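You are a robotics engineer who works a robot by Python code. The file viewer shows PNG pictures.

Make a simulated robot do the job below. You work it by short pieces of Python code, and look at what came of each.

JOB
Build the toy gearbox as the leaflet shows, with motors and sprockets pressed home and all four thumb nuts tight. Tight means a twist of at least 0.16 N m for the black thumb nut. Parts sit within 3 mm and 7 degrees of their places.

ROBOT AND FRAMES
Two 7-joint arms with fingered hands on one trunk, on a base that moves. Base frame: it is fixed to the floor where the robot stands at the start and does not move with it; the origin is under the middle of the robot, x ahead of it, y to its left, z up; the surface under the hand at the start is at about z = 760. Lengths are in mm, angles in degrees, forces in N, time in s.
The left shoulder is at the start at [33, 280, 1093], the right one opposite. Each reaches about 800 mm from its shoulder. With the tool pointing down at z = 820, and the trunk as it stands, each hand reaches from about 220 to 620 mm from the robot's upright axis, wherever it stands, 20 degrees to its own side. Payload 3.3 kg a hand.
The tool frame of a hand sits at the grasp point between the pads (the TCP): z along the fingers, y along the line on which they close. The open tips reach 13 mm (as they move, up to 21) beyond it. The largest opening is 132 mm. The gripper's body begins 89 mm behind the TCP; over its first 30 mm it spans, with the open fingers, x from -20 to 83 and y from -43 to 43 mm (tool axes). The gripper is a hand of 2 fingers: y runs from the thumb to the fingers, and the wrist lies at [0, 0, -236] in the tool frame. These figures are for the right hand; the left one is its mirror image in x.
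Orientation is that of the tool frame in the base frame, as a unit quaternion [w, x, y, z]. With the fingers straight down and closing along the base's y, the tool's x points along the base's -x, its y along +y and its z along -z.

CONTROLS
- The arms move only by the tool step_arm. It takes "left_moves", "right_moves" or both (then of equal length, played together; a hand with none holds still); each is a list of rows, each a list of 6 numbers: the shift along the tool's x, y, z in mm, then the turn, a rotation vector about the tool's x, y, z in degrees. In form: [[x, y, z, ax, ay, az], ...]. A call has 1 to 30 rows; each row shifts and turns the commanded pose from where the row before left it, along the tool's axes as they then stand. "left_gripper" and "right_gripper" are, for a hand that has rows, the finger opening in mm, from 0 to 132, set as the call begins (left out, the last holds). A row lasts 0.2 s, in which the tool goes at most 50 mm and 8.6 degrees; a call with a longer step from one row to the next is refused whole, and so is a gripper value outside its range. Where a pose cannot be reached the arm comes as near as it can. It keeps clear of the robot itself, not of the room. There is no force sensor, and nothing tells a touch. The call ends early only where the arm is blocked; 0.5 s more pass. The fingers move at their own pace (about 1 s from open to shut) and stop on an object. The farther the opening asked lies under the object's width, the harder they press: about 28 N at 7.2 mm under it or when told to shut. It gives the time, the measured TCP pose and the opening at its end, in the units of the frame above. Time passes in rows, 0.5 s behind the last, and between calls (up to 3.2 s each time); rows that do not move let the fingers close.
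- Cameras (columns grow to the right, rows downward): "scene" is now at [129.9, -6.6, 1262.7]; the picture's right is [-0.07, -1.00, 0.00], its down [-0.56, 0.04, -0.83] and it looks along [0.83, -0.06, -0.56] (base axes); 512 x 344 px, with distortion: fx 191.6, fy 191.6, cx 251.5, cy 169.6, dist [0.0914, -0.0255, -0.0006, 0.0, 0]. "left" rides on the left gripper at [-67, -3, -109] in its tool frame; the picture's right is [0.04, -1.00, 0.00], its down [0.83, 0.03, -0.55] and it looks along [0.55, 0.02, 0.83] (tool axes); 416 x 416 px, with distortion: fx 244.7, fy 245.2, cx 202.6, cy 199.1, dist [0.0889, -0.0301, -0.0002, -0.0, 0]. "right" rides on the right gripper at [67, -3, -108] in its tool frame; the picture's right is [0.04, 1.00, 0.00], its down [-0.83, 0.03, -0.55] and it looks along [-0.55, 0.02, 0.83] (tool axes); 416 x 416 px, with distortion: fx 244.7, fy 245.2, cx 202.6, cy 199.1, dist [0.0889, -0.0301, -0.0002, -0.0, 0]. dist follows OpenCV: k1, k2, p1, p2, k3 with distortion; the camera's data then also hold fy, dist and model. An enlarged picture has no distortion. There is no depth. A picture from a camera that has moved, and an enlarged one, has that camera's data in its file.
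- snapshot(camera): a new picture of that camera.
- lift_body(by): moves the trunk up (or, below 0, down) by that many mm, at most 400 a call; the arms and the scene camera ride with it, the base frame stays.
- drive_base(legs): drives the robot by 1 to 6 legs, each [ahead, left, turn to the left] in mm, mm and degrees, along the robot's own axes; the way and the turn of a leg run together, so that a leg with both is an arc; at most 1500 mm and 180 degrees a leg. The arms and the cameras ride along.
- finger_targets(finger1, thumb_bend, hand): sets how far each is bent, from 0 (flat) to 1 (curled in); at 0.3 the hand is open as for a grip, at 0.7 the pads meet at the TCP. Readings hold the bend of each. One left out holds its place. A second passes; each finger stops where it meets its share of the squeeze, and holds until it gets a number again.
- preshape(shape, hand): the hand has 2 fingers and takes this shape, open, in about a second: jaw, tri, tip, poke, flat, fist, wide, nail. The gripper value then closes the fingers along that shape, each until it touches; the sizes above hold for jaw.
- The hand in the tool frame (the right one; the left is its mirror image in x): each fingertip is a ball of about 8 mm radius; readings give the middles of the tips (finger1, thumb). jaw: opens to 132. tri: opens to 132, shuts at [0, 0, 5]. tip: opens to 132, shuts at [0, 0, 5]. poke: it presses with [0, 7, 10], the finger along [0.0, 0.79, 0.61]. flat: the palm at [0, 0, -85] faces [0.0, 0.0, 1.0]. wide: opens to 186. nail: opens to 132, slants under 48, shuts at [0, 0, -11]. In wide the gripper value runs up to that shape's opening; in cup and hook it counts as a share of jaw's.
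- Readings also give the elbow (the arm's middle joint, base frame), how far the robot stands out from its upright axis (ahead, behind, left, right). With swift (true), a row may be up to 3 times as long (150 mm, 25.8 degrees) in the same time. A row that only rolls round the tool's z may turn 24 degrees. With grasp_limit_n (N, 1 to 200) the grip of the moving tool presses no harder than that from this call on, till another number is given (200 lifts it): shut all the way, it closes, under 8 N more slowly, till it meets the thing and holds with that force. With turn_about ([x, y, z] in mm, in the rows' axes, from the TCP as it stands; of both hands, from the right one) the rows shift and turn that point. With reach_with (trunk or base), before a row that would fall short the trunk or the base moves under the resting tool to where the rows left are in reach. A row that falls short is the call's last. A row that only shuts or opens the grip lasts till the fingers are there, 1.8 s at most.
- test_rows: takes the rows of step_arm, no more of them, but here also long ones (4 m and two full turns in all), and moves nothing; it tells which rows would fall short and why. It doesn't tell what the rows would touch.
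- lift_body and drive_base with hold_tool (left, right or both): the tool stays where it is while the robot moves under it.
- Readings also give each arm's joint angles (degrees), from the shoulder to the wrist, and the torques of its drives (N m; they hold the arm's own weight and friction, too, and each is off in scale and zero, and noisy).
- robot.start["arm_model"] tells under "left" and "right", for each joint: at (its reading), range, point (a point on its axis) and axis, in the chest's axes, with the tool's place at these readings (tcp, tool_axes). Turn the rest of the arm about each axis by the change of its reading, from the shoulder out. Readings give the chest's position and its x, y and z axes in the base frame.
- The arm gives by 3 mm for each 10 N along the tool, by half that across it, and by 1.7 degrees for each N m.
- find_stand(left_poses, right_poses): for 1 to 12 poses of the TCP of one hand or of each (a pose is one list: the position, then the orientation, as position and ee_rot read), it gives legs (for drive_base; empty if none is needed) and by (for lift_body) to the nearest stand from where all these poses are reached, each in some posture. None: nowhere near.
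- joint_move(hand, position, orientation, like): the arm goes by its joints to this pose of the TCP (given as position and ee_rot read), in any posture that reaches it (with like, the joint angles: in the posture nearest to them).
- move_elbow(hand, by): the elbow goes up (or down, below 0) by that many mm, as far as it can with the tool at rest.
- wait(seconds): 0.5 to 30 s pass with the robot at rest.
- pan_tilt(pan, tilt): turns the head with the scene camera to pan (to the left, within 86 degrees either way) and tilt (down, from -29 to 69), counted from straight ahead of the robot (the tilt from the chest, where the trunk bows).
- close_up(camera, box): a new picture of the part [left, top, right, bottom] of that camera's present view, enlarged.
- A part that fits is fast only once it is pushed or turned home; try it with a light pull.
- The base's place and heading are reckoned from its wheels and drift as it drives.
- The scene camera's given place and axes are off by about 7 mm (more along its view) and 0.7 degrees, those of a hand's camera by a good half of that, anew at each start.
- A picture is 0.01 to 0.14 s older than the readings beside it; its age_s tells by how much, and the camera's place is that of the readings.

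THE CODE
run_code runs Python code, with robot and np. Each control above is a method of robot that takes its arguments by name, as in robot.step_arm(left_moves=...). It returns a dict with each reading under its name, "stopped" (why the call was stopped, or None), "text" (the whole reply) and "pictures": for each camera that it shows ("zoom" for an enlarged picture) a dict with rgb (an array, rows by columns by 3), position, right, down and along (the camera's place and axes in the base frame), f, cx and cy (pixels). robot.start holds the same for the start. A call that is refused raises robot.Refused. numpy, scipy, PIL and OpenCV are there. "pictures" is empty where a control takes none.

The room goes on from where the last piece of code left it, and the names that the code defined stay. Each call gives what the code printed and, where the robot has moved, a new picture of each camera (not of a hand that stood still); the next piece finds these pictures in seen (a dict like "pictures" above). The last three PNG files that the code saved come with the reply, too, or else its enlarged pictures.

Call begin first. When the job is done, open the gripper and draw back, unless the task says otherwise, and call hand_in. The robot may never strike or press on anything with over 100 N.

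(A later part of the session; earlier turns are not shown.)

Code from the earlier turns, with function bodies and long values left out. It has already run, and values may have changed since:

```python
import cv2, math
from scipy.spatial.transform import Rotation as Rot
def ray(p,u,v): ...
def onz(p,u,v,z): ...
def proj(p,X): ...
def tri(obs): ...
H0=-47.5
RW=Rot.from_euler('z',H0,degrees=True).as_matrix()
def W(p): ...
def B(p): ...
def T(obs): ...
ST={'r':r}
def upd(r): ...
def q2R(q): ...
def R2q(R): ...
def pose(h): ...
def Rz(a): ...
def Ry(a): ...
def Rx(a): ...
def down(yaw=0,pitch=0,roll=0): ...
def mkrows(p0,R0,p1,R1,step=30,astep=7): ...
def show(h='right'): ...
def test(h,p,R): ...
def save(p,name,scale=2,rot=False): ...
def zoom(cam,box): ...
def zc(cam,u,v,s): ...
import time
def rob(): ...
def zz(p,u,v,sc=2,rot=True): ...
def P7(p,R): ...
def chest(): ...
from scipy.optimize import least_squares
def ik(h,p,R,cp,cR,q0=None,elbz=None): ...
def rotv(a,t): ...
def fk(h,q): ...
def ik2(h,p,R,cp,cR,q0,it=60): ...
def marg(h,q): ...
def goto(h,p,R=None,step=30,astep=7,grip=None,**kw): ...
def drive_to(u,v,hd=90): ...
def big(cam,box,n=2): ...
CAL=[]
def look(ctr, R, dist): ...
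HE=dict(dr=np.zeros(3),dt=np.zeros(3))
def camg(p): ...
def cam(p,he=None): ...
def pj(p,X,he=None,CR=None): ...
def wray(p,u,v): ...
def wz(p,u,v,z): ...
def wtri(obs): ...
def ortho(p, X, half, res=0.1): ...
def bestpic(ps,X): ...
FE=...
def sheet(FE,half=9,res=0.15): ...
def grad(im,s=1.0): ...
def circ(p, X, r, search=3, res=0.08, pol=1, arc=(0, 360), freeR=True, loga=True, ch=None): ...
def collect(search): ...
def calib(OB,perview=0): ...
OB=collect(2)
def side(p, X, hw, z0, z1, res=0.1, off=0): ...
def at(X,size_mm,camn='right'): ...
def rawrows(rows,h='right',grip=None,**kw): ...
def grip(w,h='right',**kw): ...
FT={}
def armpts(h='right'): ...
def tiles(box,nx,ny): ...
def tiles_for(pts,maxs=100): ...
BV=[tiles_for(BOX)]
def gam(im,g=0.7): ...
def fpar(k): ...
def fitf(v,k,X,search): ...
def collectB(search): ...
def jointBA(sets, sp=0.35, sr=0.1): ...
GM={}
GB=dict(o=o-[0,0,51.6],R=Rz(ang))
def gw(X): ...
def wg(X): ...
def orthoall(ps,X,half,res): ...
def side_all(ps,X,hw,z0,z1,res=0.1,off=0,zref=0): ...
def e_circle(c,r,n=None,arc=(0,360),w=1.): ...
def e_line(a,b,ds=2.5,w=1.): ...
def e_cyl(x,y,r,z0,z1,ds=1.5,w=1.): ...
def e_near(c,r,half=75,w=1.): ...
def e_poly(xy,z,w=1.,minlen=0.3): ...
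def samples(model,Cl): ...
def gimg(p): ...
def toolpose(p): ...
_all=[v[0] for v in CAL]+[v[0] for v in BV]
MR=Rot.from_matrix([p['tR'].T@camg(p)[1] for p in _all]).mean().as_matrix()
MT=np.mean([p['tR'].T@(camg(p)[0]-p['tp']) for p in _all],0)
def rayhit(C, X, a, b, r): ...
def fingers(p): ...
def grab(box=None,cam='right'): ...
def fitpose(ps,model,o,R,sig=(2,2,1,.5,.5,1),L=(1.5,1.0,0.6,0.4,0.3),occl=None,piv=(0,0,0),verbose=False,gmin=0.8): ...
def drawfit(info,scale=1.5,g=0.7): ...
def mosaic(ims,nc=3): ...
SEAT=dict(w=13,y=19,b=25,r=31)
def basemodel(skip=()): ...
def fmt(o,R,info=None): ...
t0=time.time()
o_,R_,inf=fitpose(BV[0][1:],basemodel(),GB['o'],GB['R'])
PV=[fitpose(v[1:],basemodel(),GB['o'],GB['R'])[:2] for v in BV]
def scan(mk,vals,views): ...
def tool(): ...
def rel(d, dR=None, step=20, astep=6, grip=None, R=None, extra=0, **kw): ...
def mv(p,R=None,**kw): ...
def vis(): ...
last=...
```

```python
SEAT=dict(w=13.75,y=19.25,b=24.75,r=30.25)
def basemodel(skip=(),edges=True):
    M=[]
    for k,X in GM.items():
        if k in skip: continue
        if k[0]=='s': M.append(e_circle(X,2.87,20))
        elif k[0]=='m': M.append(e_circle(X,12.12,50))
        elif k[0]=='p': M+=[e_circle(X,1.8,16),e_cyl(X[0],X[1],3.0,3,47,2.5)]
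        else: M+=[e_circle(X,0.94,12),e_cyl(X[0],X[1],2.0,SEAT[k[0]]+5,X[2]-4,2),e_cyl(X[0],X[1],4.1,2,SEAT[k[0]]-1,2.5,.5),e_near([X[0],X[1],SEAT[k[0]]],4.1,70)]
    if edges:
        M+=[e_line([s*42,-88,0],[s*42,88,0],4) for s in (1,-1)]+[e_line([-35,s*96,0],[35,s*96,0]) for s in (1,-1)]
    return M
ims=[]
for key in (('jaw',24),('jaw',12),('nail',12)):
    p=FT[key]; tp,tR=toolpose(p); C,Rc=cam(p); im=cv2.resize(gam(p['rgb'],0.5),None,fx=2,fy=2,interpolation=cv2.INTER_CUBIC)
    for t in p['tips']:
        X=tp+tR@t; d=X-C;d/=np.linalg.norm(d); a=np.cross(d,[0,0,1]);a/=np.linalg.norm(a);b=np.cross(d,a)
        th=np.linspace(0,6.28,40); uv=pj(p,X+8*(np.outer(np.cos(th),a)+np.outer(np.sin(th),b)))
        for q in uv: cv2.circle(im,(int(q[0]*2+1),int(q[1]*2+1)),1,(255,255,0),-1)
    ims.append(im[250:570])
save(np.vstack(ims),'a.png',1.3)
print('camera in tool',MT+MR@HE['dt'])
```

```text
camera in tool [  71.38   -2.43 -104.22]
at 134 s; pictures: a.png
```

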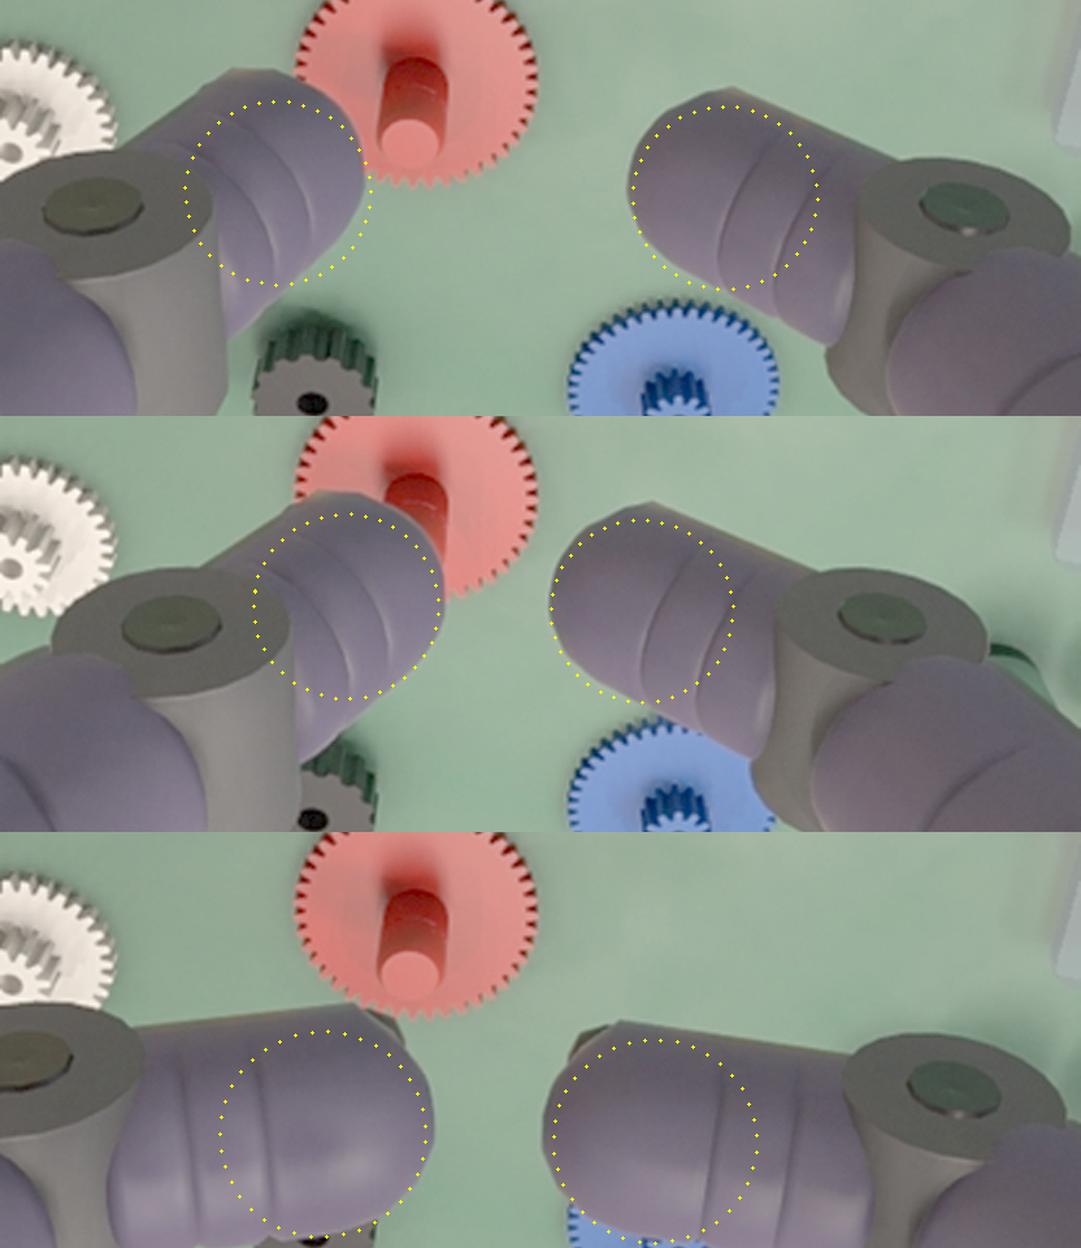

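```python
OFF=np.zeros(3)
def W(p): return (np.array(p,float)-OFF)@RW
def B(p): return RW@np.array(p,float)+OFF
GO=np.array([820.5,893.7,789.1]); GY=4.78
def anchor(o,R):
    global OFF,RW,H0
    ob=B(o); yaw=np.degrees(np.arctan2(R[1,0],R[0,0])); H0+=yaw-GY; RW=Rz(H0); OFF=ob-RW@GO
    GB['o']=GO.copy();GB['R']=Rz(GY); print('anchor shift',o-GO,round(yaw-GY,2))
def find_base(search=22):
    P=[]
    for k in ('sF0','sN0'):
        X=gw(GM[k]); p=at(X,2*search+22); Xo,rr,q=circ(p,X,2.87,search,res=0.15); P.append(Xo); 
        if q<0.6 or abs(rr-2.87)>.35: print('screw?',k,Xo,rr,q)
    d=P[0]-P[1]
    assert abs(np.linalg.norm(d)-95)<2.5,('screws',P)
    R=Rz(np.degrees(np.arctan2(d[1],d[0]))); o=(P[0]+P[1])/2-R@[0,-100,-19.65]
    return o,R
GB['o']=GO.copy();GB['R']=Rz(GY)
def legs_to(pts,hd=90):
    (u0,v0),h0=rob(); L=[]
    for u,v in pts:
        dh=hd-h0; d=Rz(-h0-dh/2)@[u-u0,v-v0,0]; L.append([float(d[0]),float(d[1]),float(dh)]); u0,v0,h0=u,v,hd
    r=upd(robot.drive_base(legs=L)); print('rob',rob()); return r
def home(z=900,yaw=90,**kw):
    (u,v),h=rob(); return mv(np.array([u,v,z])+Rz(h-90)@[675,15,0],down(yaw+h-90),**kw)
mv(gw([0,-20,111]),down(90)); home(grip=50); show()
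legs_to([(135,600),(-135,440)]);show()
c=grab(); save(c,'a.png',2)
```

```text
right p [813.54 841.04 899.4 ] yaw,pitch,roll [90.21  0.08  0.21] w 62.8 j [21.1, 136.3, -88.6, 101.4, -23.6, 33.0, -12.4] elb [ 637.  793. 1332.] t 136.3
rob (array([-145.32,  438.07]), 90.5)
right p [535.45 458.52 900.1 ] yaw,pitch,roll [90.68  0.08  0.21] w 49.8 j [21.1, 136.3, -88.6, 101.4, -23.6, 33.0, -12.4] elb [ 358.  412. 1335.] t 140.3
at 140 s; pictures: scene, right, left, a.png
```

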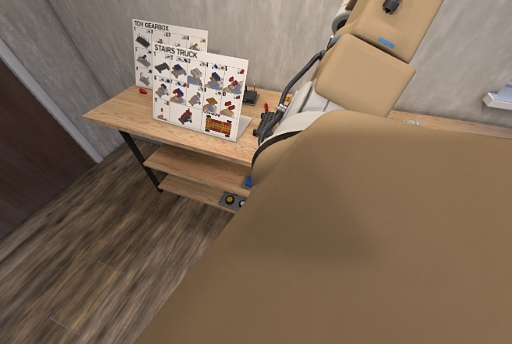

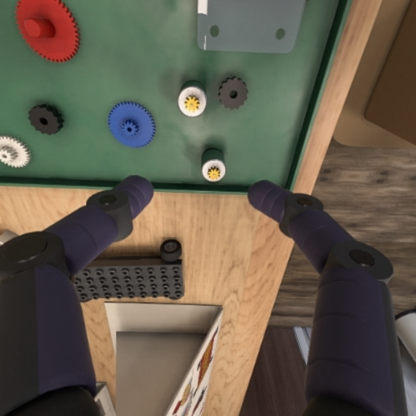

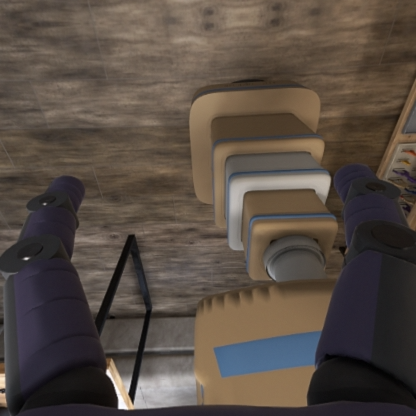

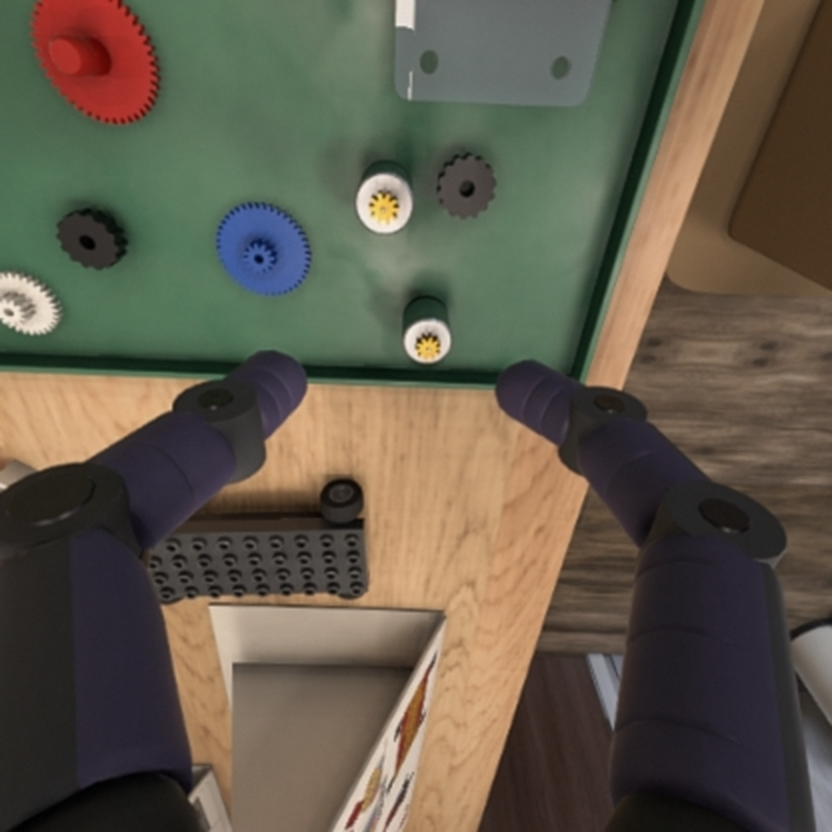

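```python
FL=762.5
X=wz(c,213.5,170,FL+29.5); print(X, wz(c,192,101,FL+29.5))
pa=at(X,60)
mv([X[0],X[1],FL+60],down(90)); pb=at(X-[0,0,10],60)
Xa,ra,q=circ(pa,X,11.8,3,pol=-1); Xb,rb,q2=circ(pb,X,11.8,3,pol=-1); print(Xa,ra,q,Xb,rb,q2)
save(np.hstack([gam(pa['rgb']),gam(pb['rgb'])]),'a.png',1.7)
save(np.hstack([side_all([pb],Xb,16,-8,45,0.08,off,FL) for off in (0,12)]),'b.png',1)
```

```text
[518.58 494.95 792.  ] [540.84 433.65 792.  ]
[518.47 495.11 792.  ] 11.831045006955257 0.6805555555555556 [521.2  496.26 792.  ] 11.86303205241685 0.4027777777777778
at 143 s; pictures: scene, right, a.png, b.png
```

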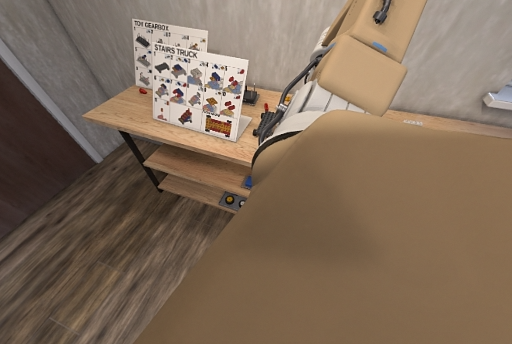

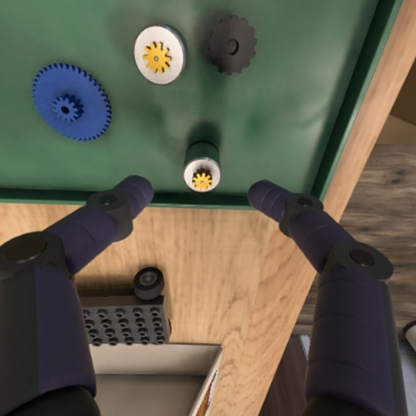

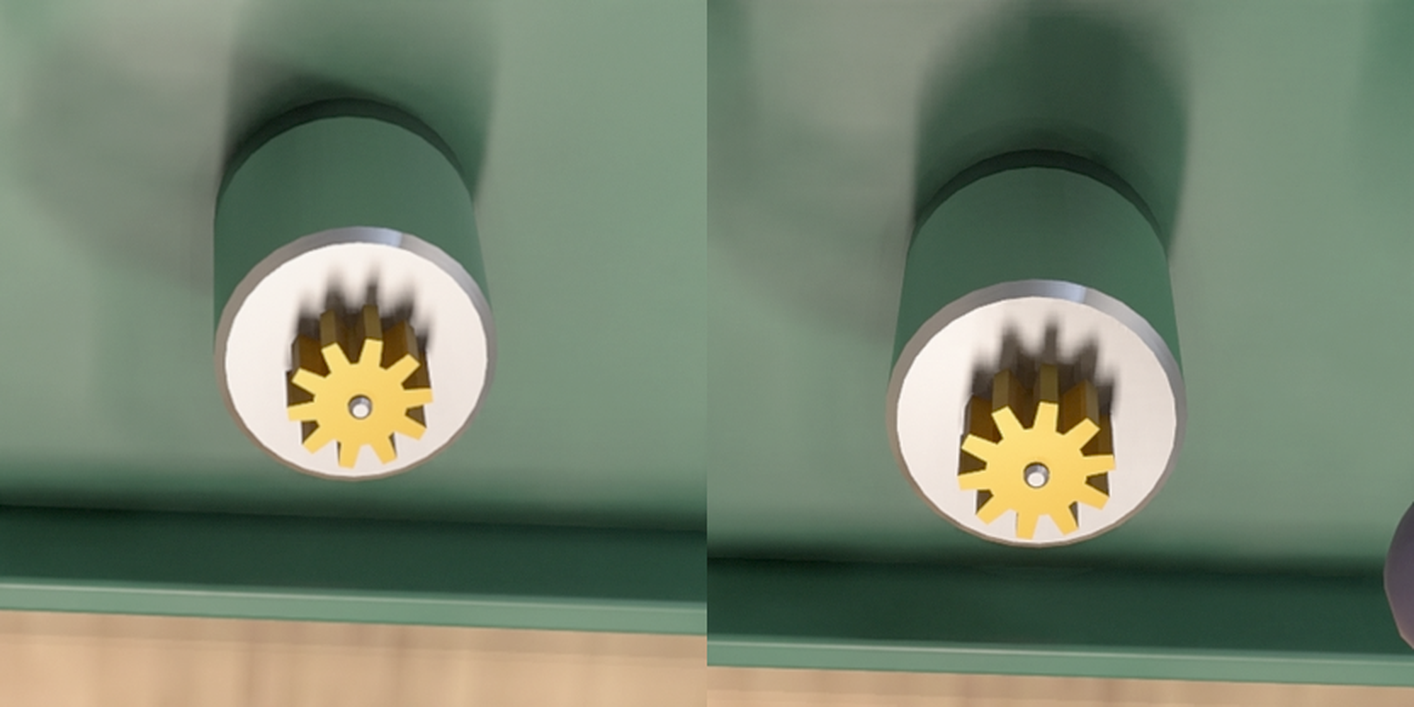

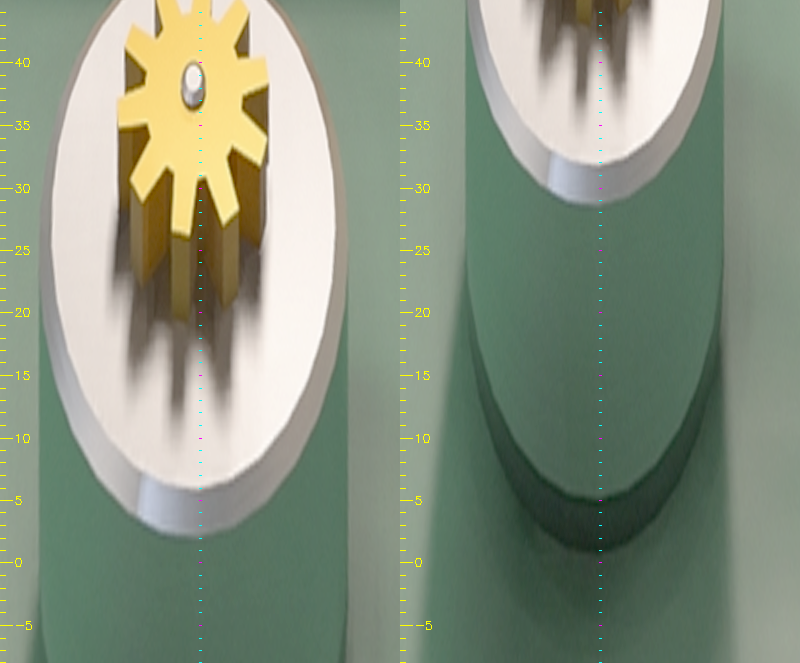

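```python
def e_gear(N,rt,rr,ht,hr,z,w=1.,ph=0):
    P=[];T_=[]
    for i in range(N):
        R=Rz(360*i/N+ph)[:2,:2]
        for s in (1,-1):
            a=np.array([rr,s*hr]);b=np.array([rt,s*ht])
            for t in ((0.35,0.7) if N<20 else (0.55,)): P.append(R@(a+t*(b-a)));T_.append(R@(b-a)/np.linalg.norm(b-a))
        P.append(R@[rt,0]);T_.append(R@[0,1.])
        R=Rz(360*(i+.5)/N+ph)[:2,:2]; P.append(R@[rr,0]);T_.append(R@[0,1.])
    P=np.array(P);T_=np.array(T_); return ('pts',np.c_[P,np.full(len(P),z)],np.c_[T_,np.zeros(len(P))],w)
def score(inf,s=0.08): return float((inf['w']*np.exp(-inf['e']**2/2/s/s)).sum())
def phase(ps,mk,o,R,period,n=8,sig=(1,1,1,.3,.3,3),piv=(0,0,0),L=(0.7,.5,.35,.3)):
    best=None
    for a in np.arange(n)*period/n-period/2:
        o2,R2,inf=fitpose(ps,mk,o,R@Rz(a),sig=sig,L=L,piv=piv); sc=score(inf)
        if best is None or sc>best[0]: best=(sc,o2,R2,inf)
    return best[1:]
def tune(mk,par,steps,data,rounds=3,sig=(1,1,2,.15,.15,3),piv=(0,0,0)):
    def ev(par,keep=False):
        tot=0
        for d in data:
            o2,R2,inf=fitpose(d[0],mk(par),d[1],d[2],sig=sig,L=(.45,.3),piv=piv); tot+=score(inf,0.1)/inf['n']
            if keep: d[1]=o2; d[2]=Rz(np.degrees(np.arctan2(R2[1,0],R2[0,0])))
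        return tot
    for rd in range(rounds):
        best=ev(par,True)
        for k,s in steps.items():
            p0=par[k]
            for m in ((-4,-3,-2,-1,1,2,3,4) if rd==0 else (-1.5,-1,-.5,.5,1,1.5)):
                q=dict(par);q[k]=round(p0+m*s,3);v=ev(q)
                if v>best: best=v;par=q
    print(par,round(best/len(data),3)); return par
def m_motor(P,teeth=True):
    M=[e_circle([0,0,30],P['rt'],60),e_circle([0,0,P['zc']],12,60),e_near([0,0,P['zk']],12,60),e_near([0,0,P['zb']],12,55),e_cyl(0,0,12,6,27,1.5),e_circle([0,0,P['zs']],0.65,10,w=.5)]
    if teeth: M.append(e_gear(10,P['pr'],P['prr'],P['ht'],P['hr'],P['zp']))
    return M
PM=dict(rt=11,zc=29,zk=5,zb=1.2,zs=39,pr=5.9,prr=3.8,ht=.65,hr=.95,zp=38)
data=[]
for p,X in ((pa,Xa),(pb,Xb)):
    o_,R_,inf=fitpose([p],m_motor(PM,False),[X[0],X[1],FL],np.eye(3),sig=(2,2,2,.1,.1,.1),piv=(0,0,30))
    o_,R_,inf=phase([p],m_motor(PM),o_,R_,36,piv=(0,0,30),sig=(1,1,2,.1,.1,5));print(fmt(o_,R_,inf)); data.append([[p],o_,R_])
PM=tune(m_motor,PM,dict(zp=.3,pr=.1,prr=.1,ht=.07,hr=.07,zc=.15,rt=.08,zk=.3,zb=.3,zs=.3),data,piv=(0,0,30))
ims=[]
for d in data:
    o_,R_,inf=fitpose(d[0],m_motor(PM),d[1],d[2],sig=(1,1,3,5,5,5),piv=(0,0,25));print(fmt(o_,R_,inf)); ims+=drawfit(inf,1.7)
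save(np.hstack(ims),'a.png',1)
```

```text
o [518.51 495.04 763.72] yaw 8.96 tilt(x,y) 0.04 -0.01 n 198/297 rms 0.057 sd [0.04 0.21 0.43 0.09 0.09 1.13]
o [520.69 495.16 764.73] yaw -21.78 tilt(x,y) 0.07 0.02 n 202/297 rms 0.056 sd [0.03 0.14 0.29 0.09 0.09 1.19]
{'rt': 11.04, 'zc': 28.925, 'zk': 5.9, 'zb': 1.35, 'zs': 38.4, 'pr': 5.95, 'prr': 3.85, 'ht': 0.615, 'hr': 0.88, 'zp': 37.4} 0.828
o [518.47 495.08 763.6 ] yaw 11.25 tilt(x,y) -0.01 0.07 n 271/297 rms 0.047 sd [0.04 0.2  0.42 0.15 0.15 0.67]
o [520.69 495.12 764.74] yaw -25.07 tilt(x,y) 0.03 -0.02 n 281/297 rms 0.045 sd [0.03 0.13 0.28 0.14 0.13 0.65]
at 143 s; pictures: a.png
```

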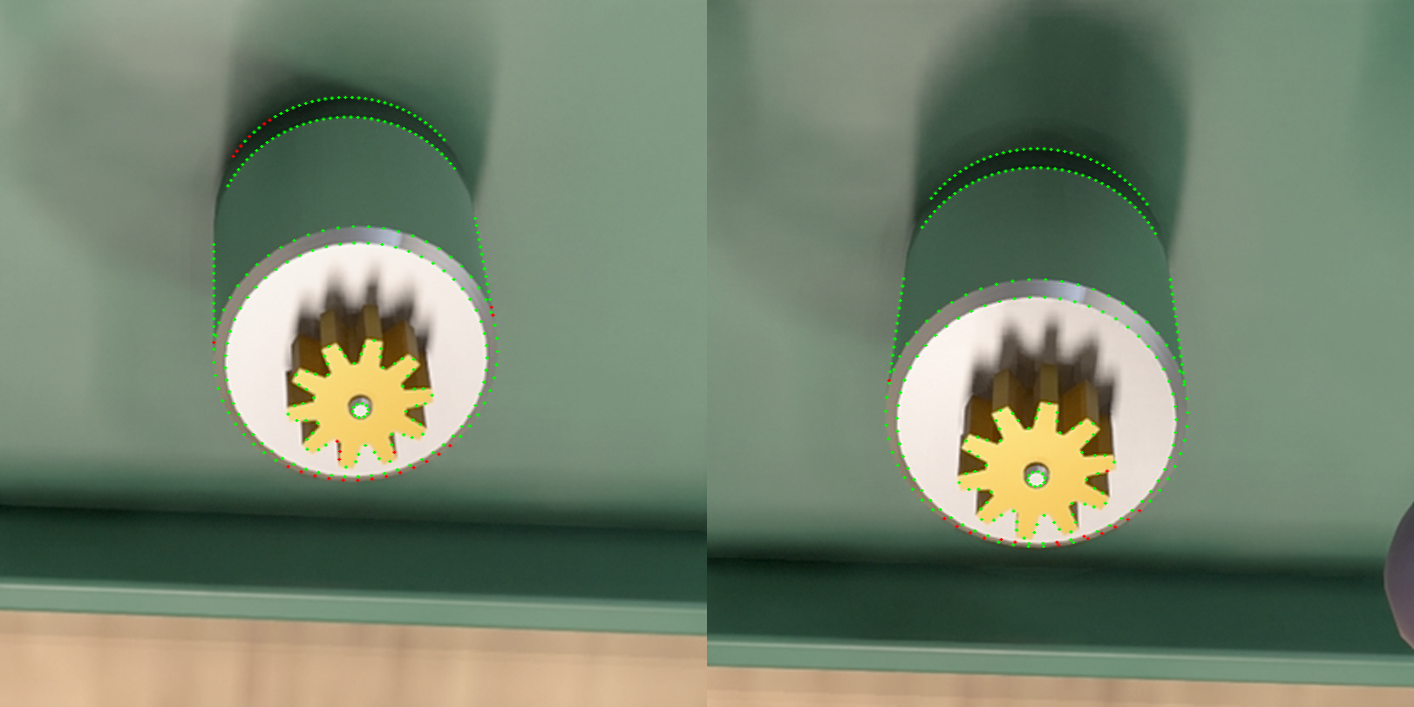

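```python
def refine_views(OBs,P,views):
    for i,v in enumerate(views):
        ob=[o for o in OBs if o[1]==i]; C0,R0=cam(v[0],HE)
        def f(x):
            CR=(C0+x[:3],Rot.from_rotvec(x[3:],degrees=True).as_matrix()@R0)
            return np.concatenate([(pj(o[2],P[o[0]],CR=CR)-o[3])/0.15 for o in ob]+[x/[.7,.7,.7,.1,.1,.1]])
        s=least_squares(f,np.zeros(6),loss='soft_l1')
        for p in v: p['C']=C0+s.x[:3]; p['Rc']=Rot.from_rotvec(s.x[3:],degrees=True).as_matrix()@R0
refine_views(OB,FE,CAL)
def cpics(X,idx=range(12),m0=45):
    out=[]
    for i in idx:
        p,m=bestpic(CAL[i],X)
        if m>m0: out.append(dict(p,tips=[]))
    return out
def scaled(M,s):
    out=[]
    for m in M:
        if m[0]=='pts': out.append(('pts',m[1]*s,m[2],m[3]))
        elif m[0]=='cyl': out.append(('cyl',m[1]*s,m[2]*s,m[3]*s,m[4]))
        else: out.append(('near',m[1]*s,m[2]*s,m[3],m[4]))
    return out
print(FE)
for X,idx in (([573,383,780],range(3)),([541,436,780],range(3,12))):
    ps=cpics(X,idx,30); print(len(ps))
    obs=[]
    for p in ps:
        Xo,rr,q=circ(p,[X[0],X[1],792.5],11,6,pol=-1); obs.append((p,*pj(p,Xo))); print(Xo,round(rr,2),round(q,2))
    Xt,e=wtri(obs); print(Xt,e)
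    print([round(circ(p,Xt,11,.5,pol=-1)[1],2) for p in ps])
```

```text
{'y1': array([684.64, 326.46, 776.17]), 'y2': array([585.67, 328.43, 776.33]), 'red': array([653.32, 397.87, 783.  ]), 'blue': array([599.27, 462.16, 776.21]), 'nut': array([673.28, 459.2 , 777.13]), 'w1': array([720.88, 495.95, 776.05]), 'w2': array([725.59, 402.69, 776.1 ]), 'm1': array([537.85, 437.52, 797.  ])}
3
[573.04 381.37 792.5 ] 11.18 0.97
[573.02 381.01 792.5 ] 11.18 0.72
[572.96 381.89 792.5 ] 11.15 0.83
[573.32 380.87 793.36] [0.02, 0.01, 0.01]
[np.float64(11.12), np.float64(11.13), np.float64(11.08)]
7
[541.01 432.02 792.5 ] 11.16 0.96
[541.3  431.74 792.5 ] 11.15 0.74
[540.73 431.86 792.5 ] 11.18 0.99
[540.09 432.04 792.5 ] 11.25 0.83
[540.24 432.04 792.5 ] 11.21 0.81
[540.84 431.95 792.5 ] 11.17 0.97
[540.47 432.25 792.5 ] 11.16 0.86
[541.04 431.41 793.38] [0.03, 0.03, 0.02, 0.02, 0.04, 0.05, 0.01]
[np.float64(11.11), np.float64(11.09), np.float64(11.13), np.float64(11.19), np.float64(11.16), np.float64(11.12), np.float64(11.08)]
at 143 s; pictures: none, as the robot has not moved
```

```python
FL=763.3
def m_gear(P,teeth=True):
    N=P['N'];rp=N/2
    M=[e_gear(N,rp+P['ad'],rp-P['de'],P['ht'],P['hr'],P['zd'])]
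    if P.get('red'):
        M+=[e_circle([0,0,P['zt']],P['rtop'],40),e_near([0,0,P['zd']],P['rs'],70),e_cyl(0,0,P['rs'],6,P['zt']-4,1.,.7)]
    else: M+=[e_circle([0,0,P['zt']],P['rh'],30),e_gear(12,6+P['pad'],6-P['pde'],P['pht'],P['phr'],P['zt'],ph=P['ph'])]
    return M
def ringphase(p,X,r,N):
    th=np.linspace(0,2*np.pi,720,endpoint=False); uv=pj(p,np.array(X)+r*np.c_[np.cos(th),np.sin(th),0*th]).astype(np.float32)
    v=cv2.remap(p['rgb'].astype(np.float32),uv[:,0:1],uv[:,1:2],cv2.INTER_LINEAR)[:,0].sum(1)
    F=np.fft.rfft(v); return F
ims=[]
for k,r in (('w2',15),('y1',18),('blue',21)):
    X=FE[k]; p=cpics(X,[1,8,9,0],40)[0]
    F=ringphase(p,X-[0,0,9],r,0);F2=ringphase(p,X,6,0); print(k,np.argmax(abs(F[15:60]))+15,np.argmax(abs(F2[8:20]))+8)
    ims.append(gam(ortho(p,X-[0,0,9],24,0.1)[0]))
X=FE['nut']; p=cpics(X,[1,8,9,0],40)[0]; ims.append(gam(ortho(p,X,24,0.1)[0],.5))
obs=[]
for p in cpics([652,391,780],range(12),50):
    Xo,rr,q=circ(p,[652,391,789],5,4,pol=0)
    if q>.85: obs.append((p,*pj(p,Xo)))
Xr,e=wtri(obs);print(Xr,e,[round(circ(o[0],Xr,5,.5,pol=0)[1],2) for o in obs]); FE['red']=Xr
ims.append(gam(ortho(obs[0][0],[Xr[0],Xr[1],FL+4],24,0.1)[0]));ims.append(gam(ortho(obs[1][0],Xr,24,0.1)[0]))
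save(mosaic(ims,3),'a.png',1)
```

```text
w2 30 12
y1 36 12
blue 42 12
[653.31 391.06 787.57] [0.01, 0.03, 0.04, 0.05] [np.float64(4.83), np.float64(4.84), np.float64(4.83), np.float64(4.85)]
at 143 s; pictures: a.png
```

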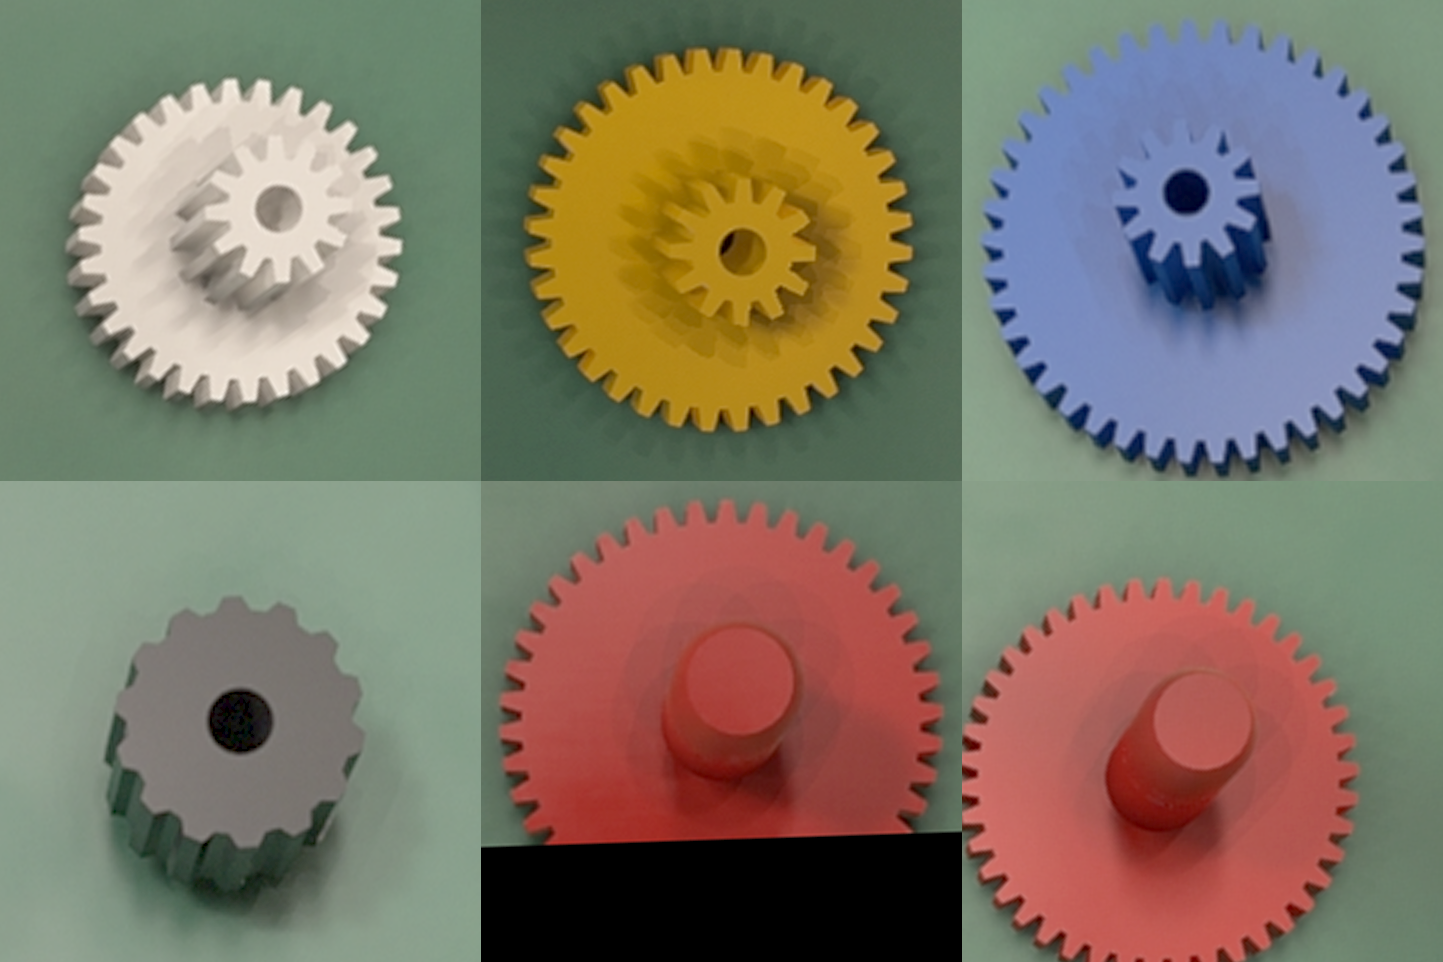

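```python
G0=dict(ad=.95,de=1.1,ht=.55,hr=.95,zd=4,zt=12.9,rh=2.25,pad=.95,pde=1.1,pht=.5,phr=.85,ph=0)
PG={}
def gphase(p,X,r,N):
    F=ringphase(p,X,r,N); return -np.degrees(np.angle(F[N]))/N
t0=time.time()
for k,key,N in (('y','y1',36),('w','w2',30),('b','blue',42)):
    X=FE[key]; ps=cpics(X,[0,1,6,8,9,10,3],60)[:4]
    a=gphase(ps[1],[X[0],X[1],FL+4],N/2,N); b=gphase(ps[1],X,6,12)
    ph=(b-a); per=360/np.lcm(N,12); print(k,len(ps),a,b,'rel',(ph+per/2)%per-per/2)
    # choose the tooth at which both line up
    j=min(range(N),key=lambda j:abs((b-a-j*360/N+15)%30-15)); a+=j*360/N
    P=dict(G0 if k=='y' else PG['y'],N=N,ph=round((b-a+15)%30-15,2))
    data=[[ps,np.array([X[0],X[1],FL]),Rz(a)]]
    PG[k]=tune(m_gear,P,dict(zd=.15,ad=.06,de=.06,ht=.05,hr=.05,pad=.06,pde=.06,pht=.05,phr=.05,rh=.03,ph=.4) if k=='y' else dict(zd=.1,ph=.4,ad=.04,rh=.03),data,rounds=2,sig=(.5,.5,.3,.05,.05,2))
    print(data[0][1],time.time()-t0)
X=FE['red']; ps=cpics(X,[0,1,6,8,9,10,3],50)[:4]
a=gphase(ps[1],[X[0],X[1],FL+4],21,42)
P=dict(PG['b'],red=True,zt=24.3,rtop=4.83,rs=6)
data=[[ps,np.array([X[0],X[1],FL]),Rz(a)]]
PG['r']=tune(m_gear,P,dict(zd=.15,ad=.04,rs=.1,rtop=.05),data,rounds=2,sig=(.5,.5,.3,.05,.05,2));print(data[0][1])
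o_,R_,inf=fitpose(data[0][0],m_gear(PG['r']),data[0][1],data[0][2],L=(.4,.3));print(fmt(o_,R_,inf))
save(mosaic(drawfit(inf,1.5),2),'a.png',1)
```

```text
y 4 -3.942246 -1.0322497 rel 2.909996271133423
{'ad': 1.16, 'de': 1.04, 'ht': 0.725, 'hr': 0.975, 'zd': 4.075, 'zt': 12.9, 'rh': 2.235, 'pad': 1.04, 'pde': 1.13, 'pht': 0.675, 'phr': 0.9, 'ph': np.float32(2.91), 'N': 36} 0.827
[684.62 326.46 763.03] 8.550508260726929
w 4 -2.4166405 3.0395057 rel -0.543853759765625
{'ad': 1.2, 'de': 1.04, 'ht': 0.725, 'hr': 0.975, 'zd': 3.875, 'zt': 12.9, 'rh': 2.175, 'pad': 1.04, 'pde': 1.13, 'pht': 0.675, 'phr': 0.9, 'ph': np.float32(-0.14), 'N': 30} 0.769
[725.56 402.69 763.2 ] 11.318058729171753
b 4 -0.5456473 4.879135 rel 1.1390679904392784
{'ad': 1.16, 'de': 1.04, 'ht': 0.725, 'hr': 0.975, 'zd': 3.825, 'zt': 12.9, 'rh': 2.07, 'pad': 1.04, 'pde': 1.13, 'pht': 0.675, 'phr': 0.9, 'ph': np.float32(1.54), 'N': 42} 0.609
[599.24 462.22 763.13] 14.536914348602295
{'ad': 1.2, 'de': 1.04, 'ht': 0.725, 'hr': 0.975, 'zd': 3.9, 'zt': 24.3, 'rh': 2.07, 'pad': 1.04, 'pde': 1.13, 'pht': 0.675, 'phr': 0.9, 'ph': np.float32(1.54), 'N': 42, 'red': True, 'rtop': 4.78, 'rs': 5.9} 0.675
[653.29 391.03 763.4 ]
o [653.28 391.04 763.32] yaw 2.74 tilt(x,y) 0.02 0.06 n 748/880 rms 0.070 sd [0.02 0.04 0.08 0.11 0.1  0.07]
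at 143 s; pictures: a.png
```

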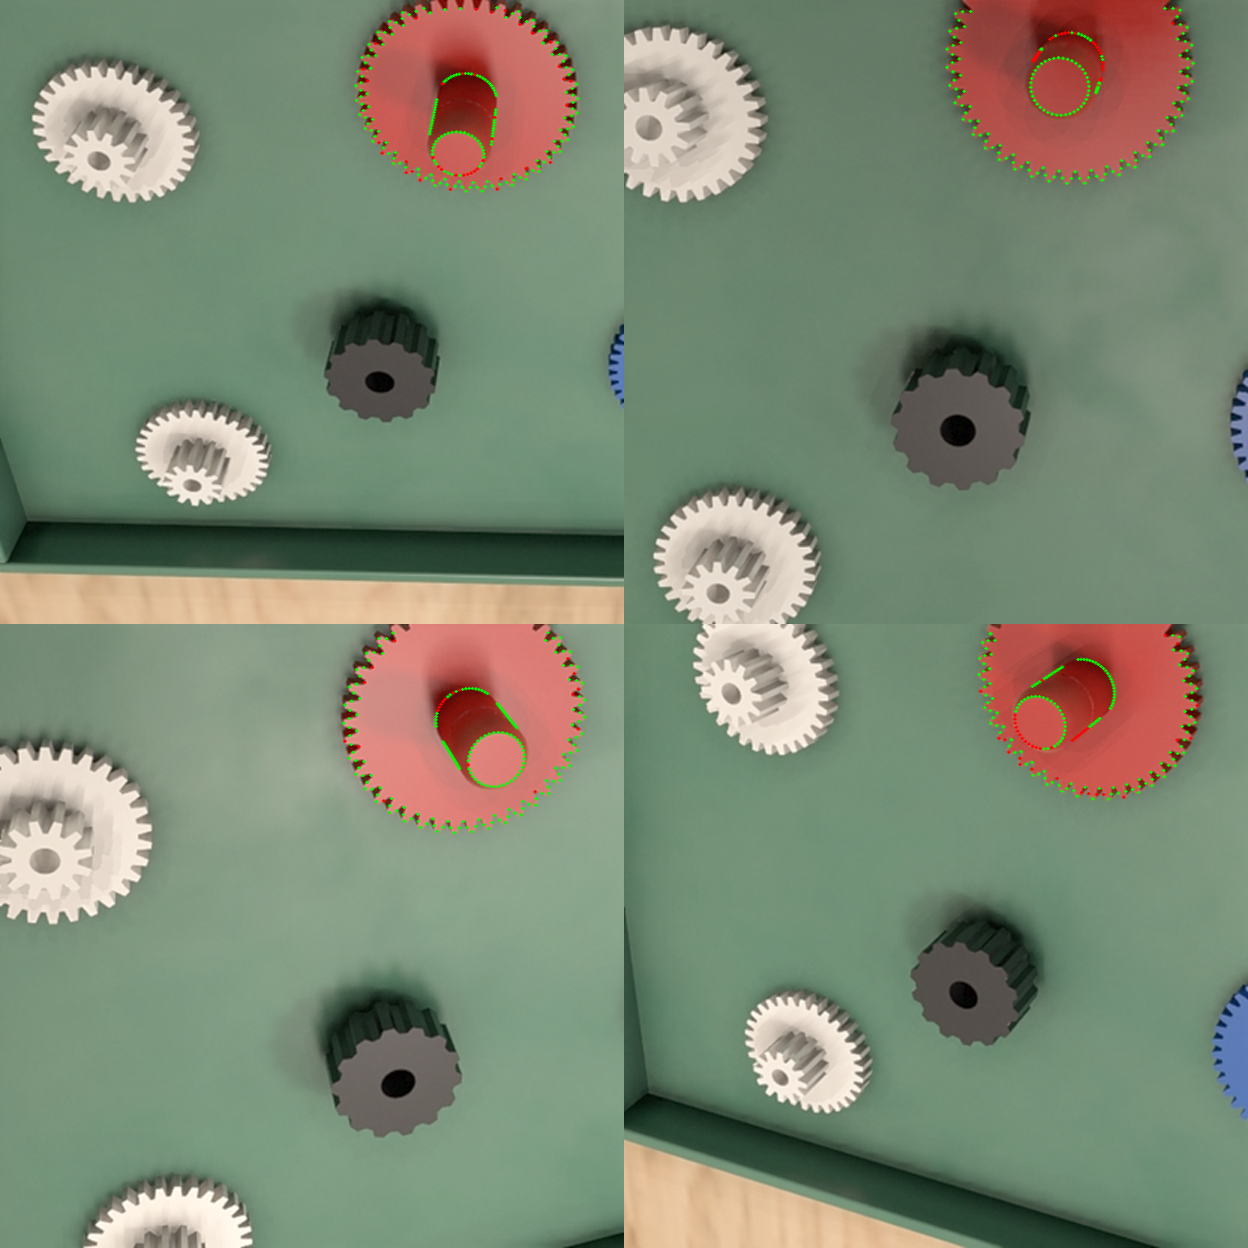

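```python
TIPZ=4.7
def t2w(p,ot,Rt):
    tp,tR=toolpose(p); return tp+tR@ot,tR@Rt
def w2t(p,o,R):
    tp,tR=toolpose(p); return tR.T@(o-tp),tR.T@R
def level(R): return Rz(np.degrees(np.arctan2(R[1,0],R[0,0])))
MOT=scaled(m_motor(PM),1.003); MOT0=scaled(m_motor(PM,False),1.003)
def see_motor(o,R,free=False,L=(2,1.5,1,.6,.4,.3)):
    p=at(o+[0,0,20],55); t=4 if free else .15
    o1,R1,inf=fitpose([p],MOT0,o,R,sig=(2,2,1.5,t,t,.1),piv=(0,0,25),L=L)
    o1,R1,inf=phase([p],MOT,o1,R1,36,piv=(0,0,25),sig=(1,1,2,t,t,5))
    return p,o1,R1,inf
p,o_,R_,inf=see_motor(np.array([520.7,495.1,764]),np.eye(3)); print(fmt(o_,R_,inf))
tp,tR=toolpose(p)
rel(o_+[0,0,25.5+TIPZ+6]-tp,down(90)@tR.T,R=tR,step=10,grip=42)
p,o_,R_,inf=see_motor(o_,R_); print(fmt(o_,R_,inf),w2t(p,o_,R_)[0],ST['r']['right_fingertips'])
tp,tR=toolpose(p)
rel(o_+[0,0,25.5+TIPZ]-tp,step=10)
p,o_,R_,inf=see_motor(o_,R_); print(fmt(o_,R_,inf),w2t(p,o_,R_)[0],ST['r']['right_fingertips'])
save(drawfit(inf,1.7)[0],'a.png',1)
```

```text
o [520.67 495.36 764.24] yaw 10.97 tilt(x,y) 0.01 -0.01 n 286/298 rms 0.040 sd [0.03 0.11 0.24 0.1  0.1  0.64]
o [520.88 495.74 764.08] yaw 11.08 tilt(x,y) -0.00 0.05 n 279/298 rms 0.044 sd [0.03 0.11 0.2  0.1  0.1  0.66] [ 0.29  0.93 35.56] [[0.5, 28.6, 4.9], [0.6, -28.9, 4.3]]
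o [520.23 495.51 763.23] yaw 11.02 tilt(x,y) 0.04 0.06 n 277/298 rms 0.045 sd [0.03 0.12 0.2  0.11 0.1  0.67] [-0.1  -0.04 30.59] [[-0.1, 29.6, 5.1], [0.6, -28.9, 4.3]]
at 144 s; pictures: scene, right, a.png
```

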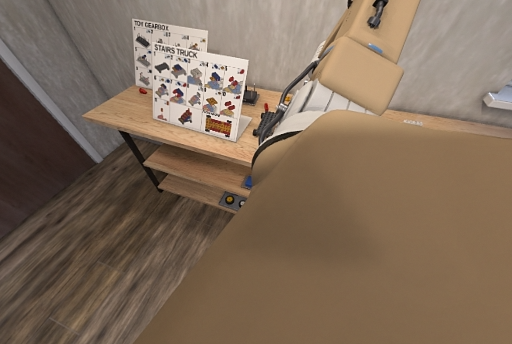

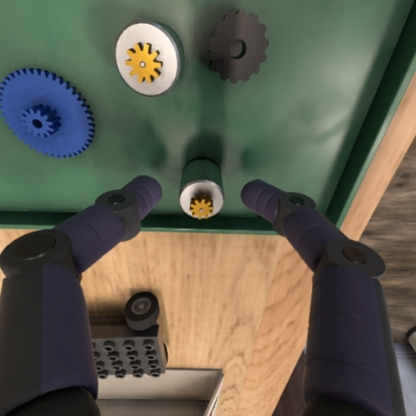

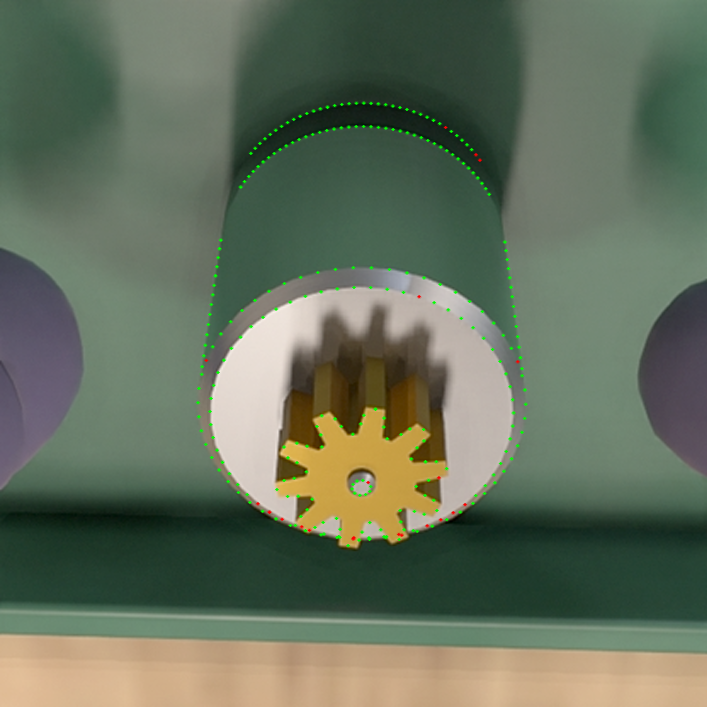

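```python
def hs(ot,Rt):
    ax=Rt[:,2]; return f"in tool {ot} lean(x,y) {np.degrees(ax[0]):.2f} {np.degrees(ax[1]):.2f}"
r=grip(0,grasp_limit_n=15); print(r['right_grip_width'],r['right_fingertips'])
p,o_,R_,inf=see_motor(o_,R_,True); print(fmt(o_,R_,inf)); HOLD=w2t(p,o_,R_); print(hs(*HOLD))
i1=drawfit(inf,1.5)[0]
rel([0,0,25],step=8)
o_,R_=t2w(grab(),*HOLD)
p,o_,R_,inf=see_motor(o_,R_,True); print(fmt(o_,R_,inf)); HOLD=w2t(p,o_,R_); print(hs(*HOLD),ST['r']['right_grip_width'],ST['r']['right_fingertips'])
save(np.hstack([i1,drawfit(inf,1.5)[0]]),'a.png',1)
```

```text
20.1 [[-0.3, 16.7, 4.4], [-0.2, -16.4, 4.3]]
o [519.63 495.36 763.77] yaw 9.98 tilt(x,y) -0.30 1.15 n 241/279 rms 0.048 sd [0.03 0.14 0.24 0.16 0.15 0.68]
in tool [ 0.18  0.63 30.18] lean(x,y) -0.62 -1.09
o [519.45 494.83 790.86] yaw 9.98 tilt(x,y) -0.50 0.30 n 245/279 rms 0.048 sd [0.03 0.15 0.25 0.16 0.15 0.69]
in tool [ 0.07  0.5  30.22] lean(x,y) -0.62 -0.39 20.0 [[-0.3, 16.7, 4.4], [-0.2, -16.4, 4.3]]
at 147 s; pictures: scene, right, a.png
```

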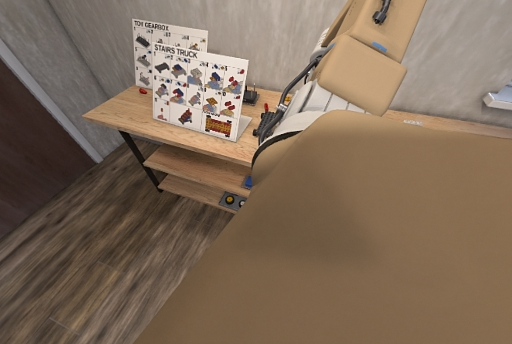

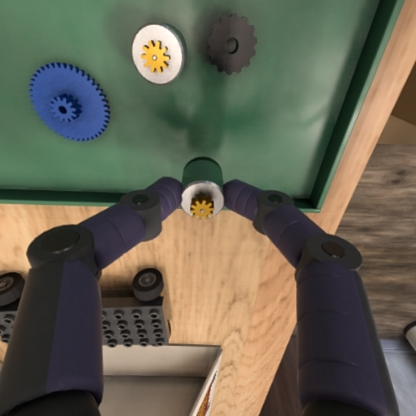

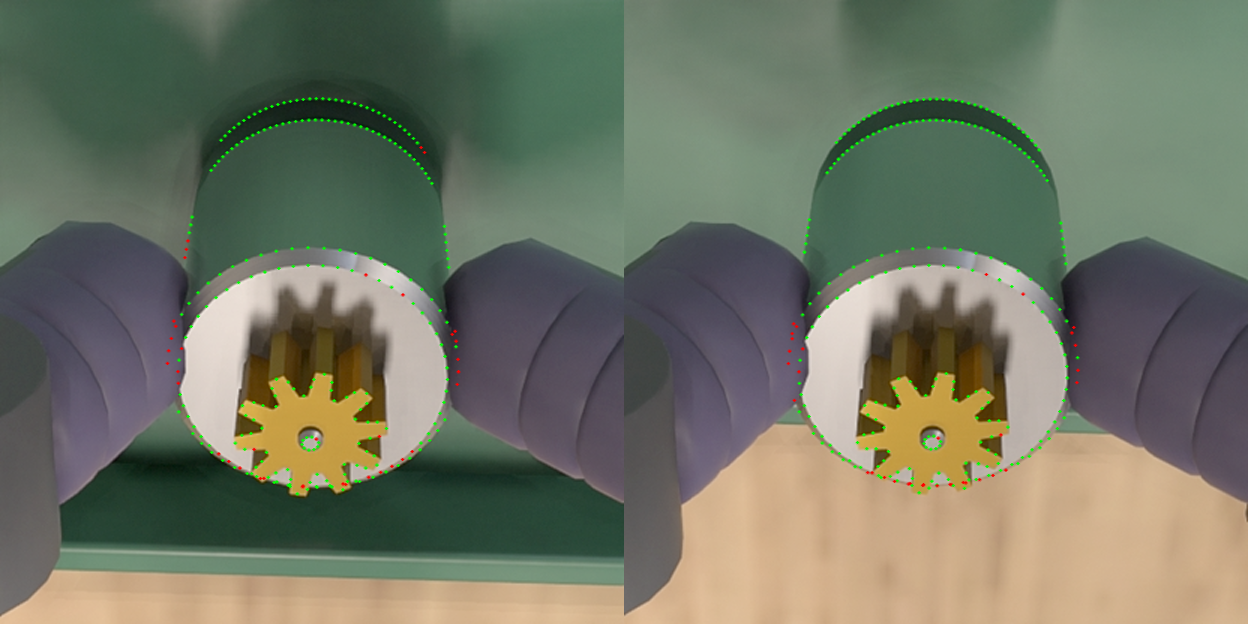

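```python
PLACED=[]   # (x,y,r,z0,z1) of things that hide edges, in base axes
HELD=dict(cyl=[])  # (r,z0,z1) of the held part
def cyl_hit(C,X,o,R,r,z0,z1,eps=0.4):
    c=(C-o)@R; x=(X-o)@R; d=x-c
    with np.errstate(divide='ignore',invalid='ignore'):
        ta=(z0-c[2])/d[:,2];tb=(z1-c[2])/d[:,2]
    lo=np.clip(np.minimum(ta,tb),0,1);hi=np.minimum(np.maximum(ta,tb),1-eps/np.linalg.norm(d,axis=1))
    t=np.clip(-(c[:2]@d[:,:2].T)/((d[:,:2]**2).sum(1)+1e-9),lo,hi)
    return (hi>lo)&(np.linalg.norm(c[:2]+t[:,None]*d[:,:2],axis=1)<r)
def mkoccl(p,o,R,held=True):
    def f(C,X):
        out=cyl_hit(C,X,o,R,1,0,1)&False
        for x,y,r,z0,z1 in PLACED: out|=cyl_hit(C,X,o+R@[x,y,0],R,r,z0,z1)
        if held and HOLD is not None:
            oh,Rh=t2w(p,*HOLD)
            for r,z0,z1 in HELD['cyl']: out|=cyl_hit(C,X,oh,Rh,r+.5,z0,z1)
        return out
    return f
EXTRA=[]
def see_base(L=(2.5,1.5,1,.6,.4,.3),ymin=-108,ymax=108,maxs=120,o=None,R=None,show_=False):
    o=GB['o'] if o is None else o; R=GB['R'] if R is None else R
    c=grab(); pts=o+np.array([[x,y,z] for x in (-48,48) for y in np.linspace(ymin,ymax,12) for z in (-15,0,50)])@R.T
    uv=pj(c,pts); C,Rc=cam(c); pts=pts[(uv[:,1]>-30)&(((pts-C)@Rc)[:,2]>30)]
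    ps=tiles_for(pts,maxs)
    piv=(toolpose(c)[0]-o)@R; piv[2]=30
    o1,R1,inf=fitpose(ps[1:],basemodel()+EXTRA,o,R,sig=(2,2,1.5,.2,.2,.5),L=L,occl=mkoccl(c,o,R),piv=piv)
    if show_: save(mosaic(drawfit(inf,1),3),'base.png',1)
    return c,o1,R1,inf
def to_base(v=830,u=140):
    home(); legs_to([(u,600),(u,v)])
    o,R=find_base(); c,o,R,inf=see_base(o=o,R=R,show_=True); print(fmt(o,R,inf)); anchor(o,R); print(rob()); show()
HELD['cyl']=[(12,0,30),(6,30,38)]
rel([0,0,60]); to_base()
```

```text
rob (array([138.2 , 838.81]), 90.1)
o [821.27 893.72 790.33] yaw 4.82 tilt(x,y) -0.06 -0.02 n 664/877 rms 0.069 sd [0.03 0.04 0.09 0.03 0.04 0.02]
anchor shift [0.77 0.02 1.23] 0.04
(array([137.39, 839.25]), np.float64(90.06105294557918))
right p [812.62 848.46 896.57] yaw,pitch,roll [89.77  0.07 -0.15] w 20.0 j [22.0, 136.7, -88.5, 102.8, -24.5, 31.7, -12.2] elb [ 637.  800. 1333.] t 152.9
at 153 s; pictures: scene, right, left, base.png
```

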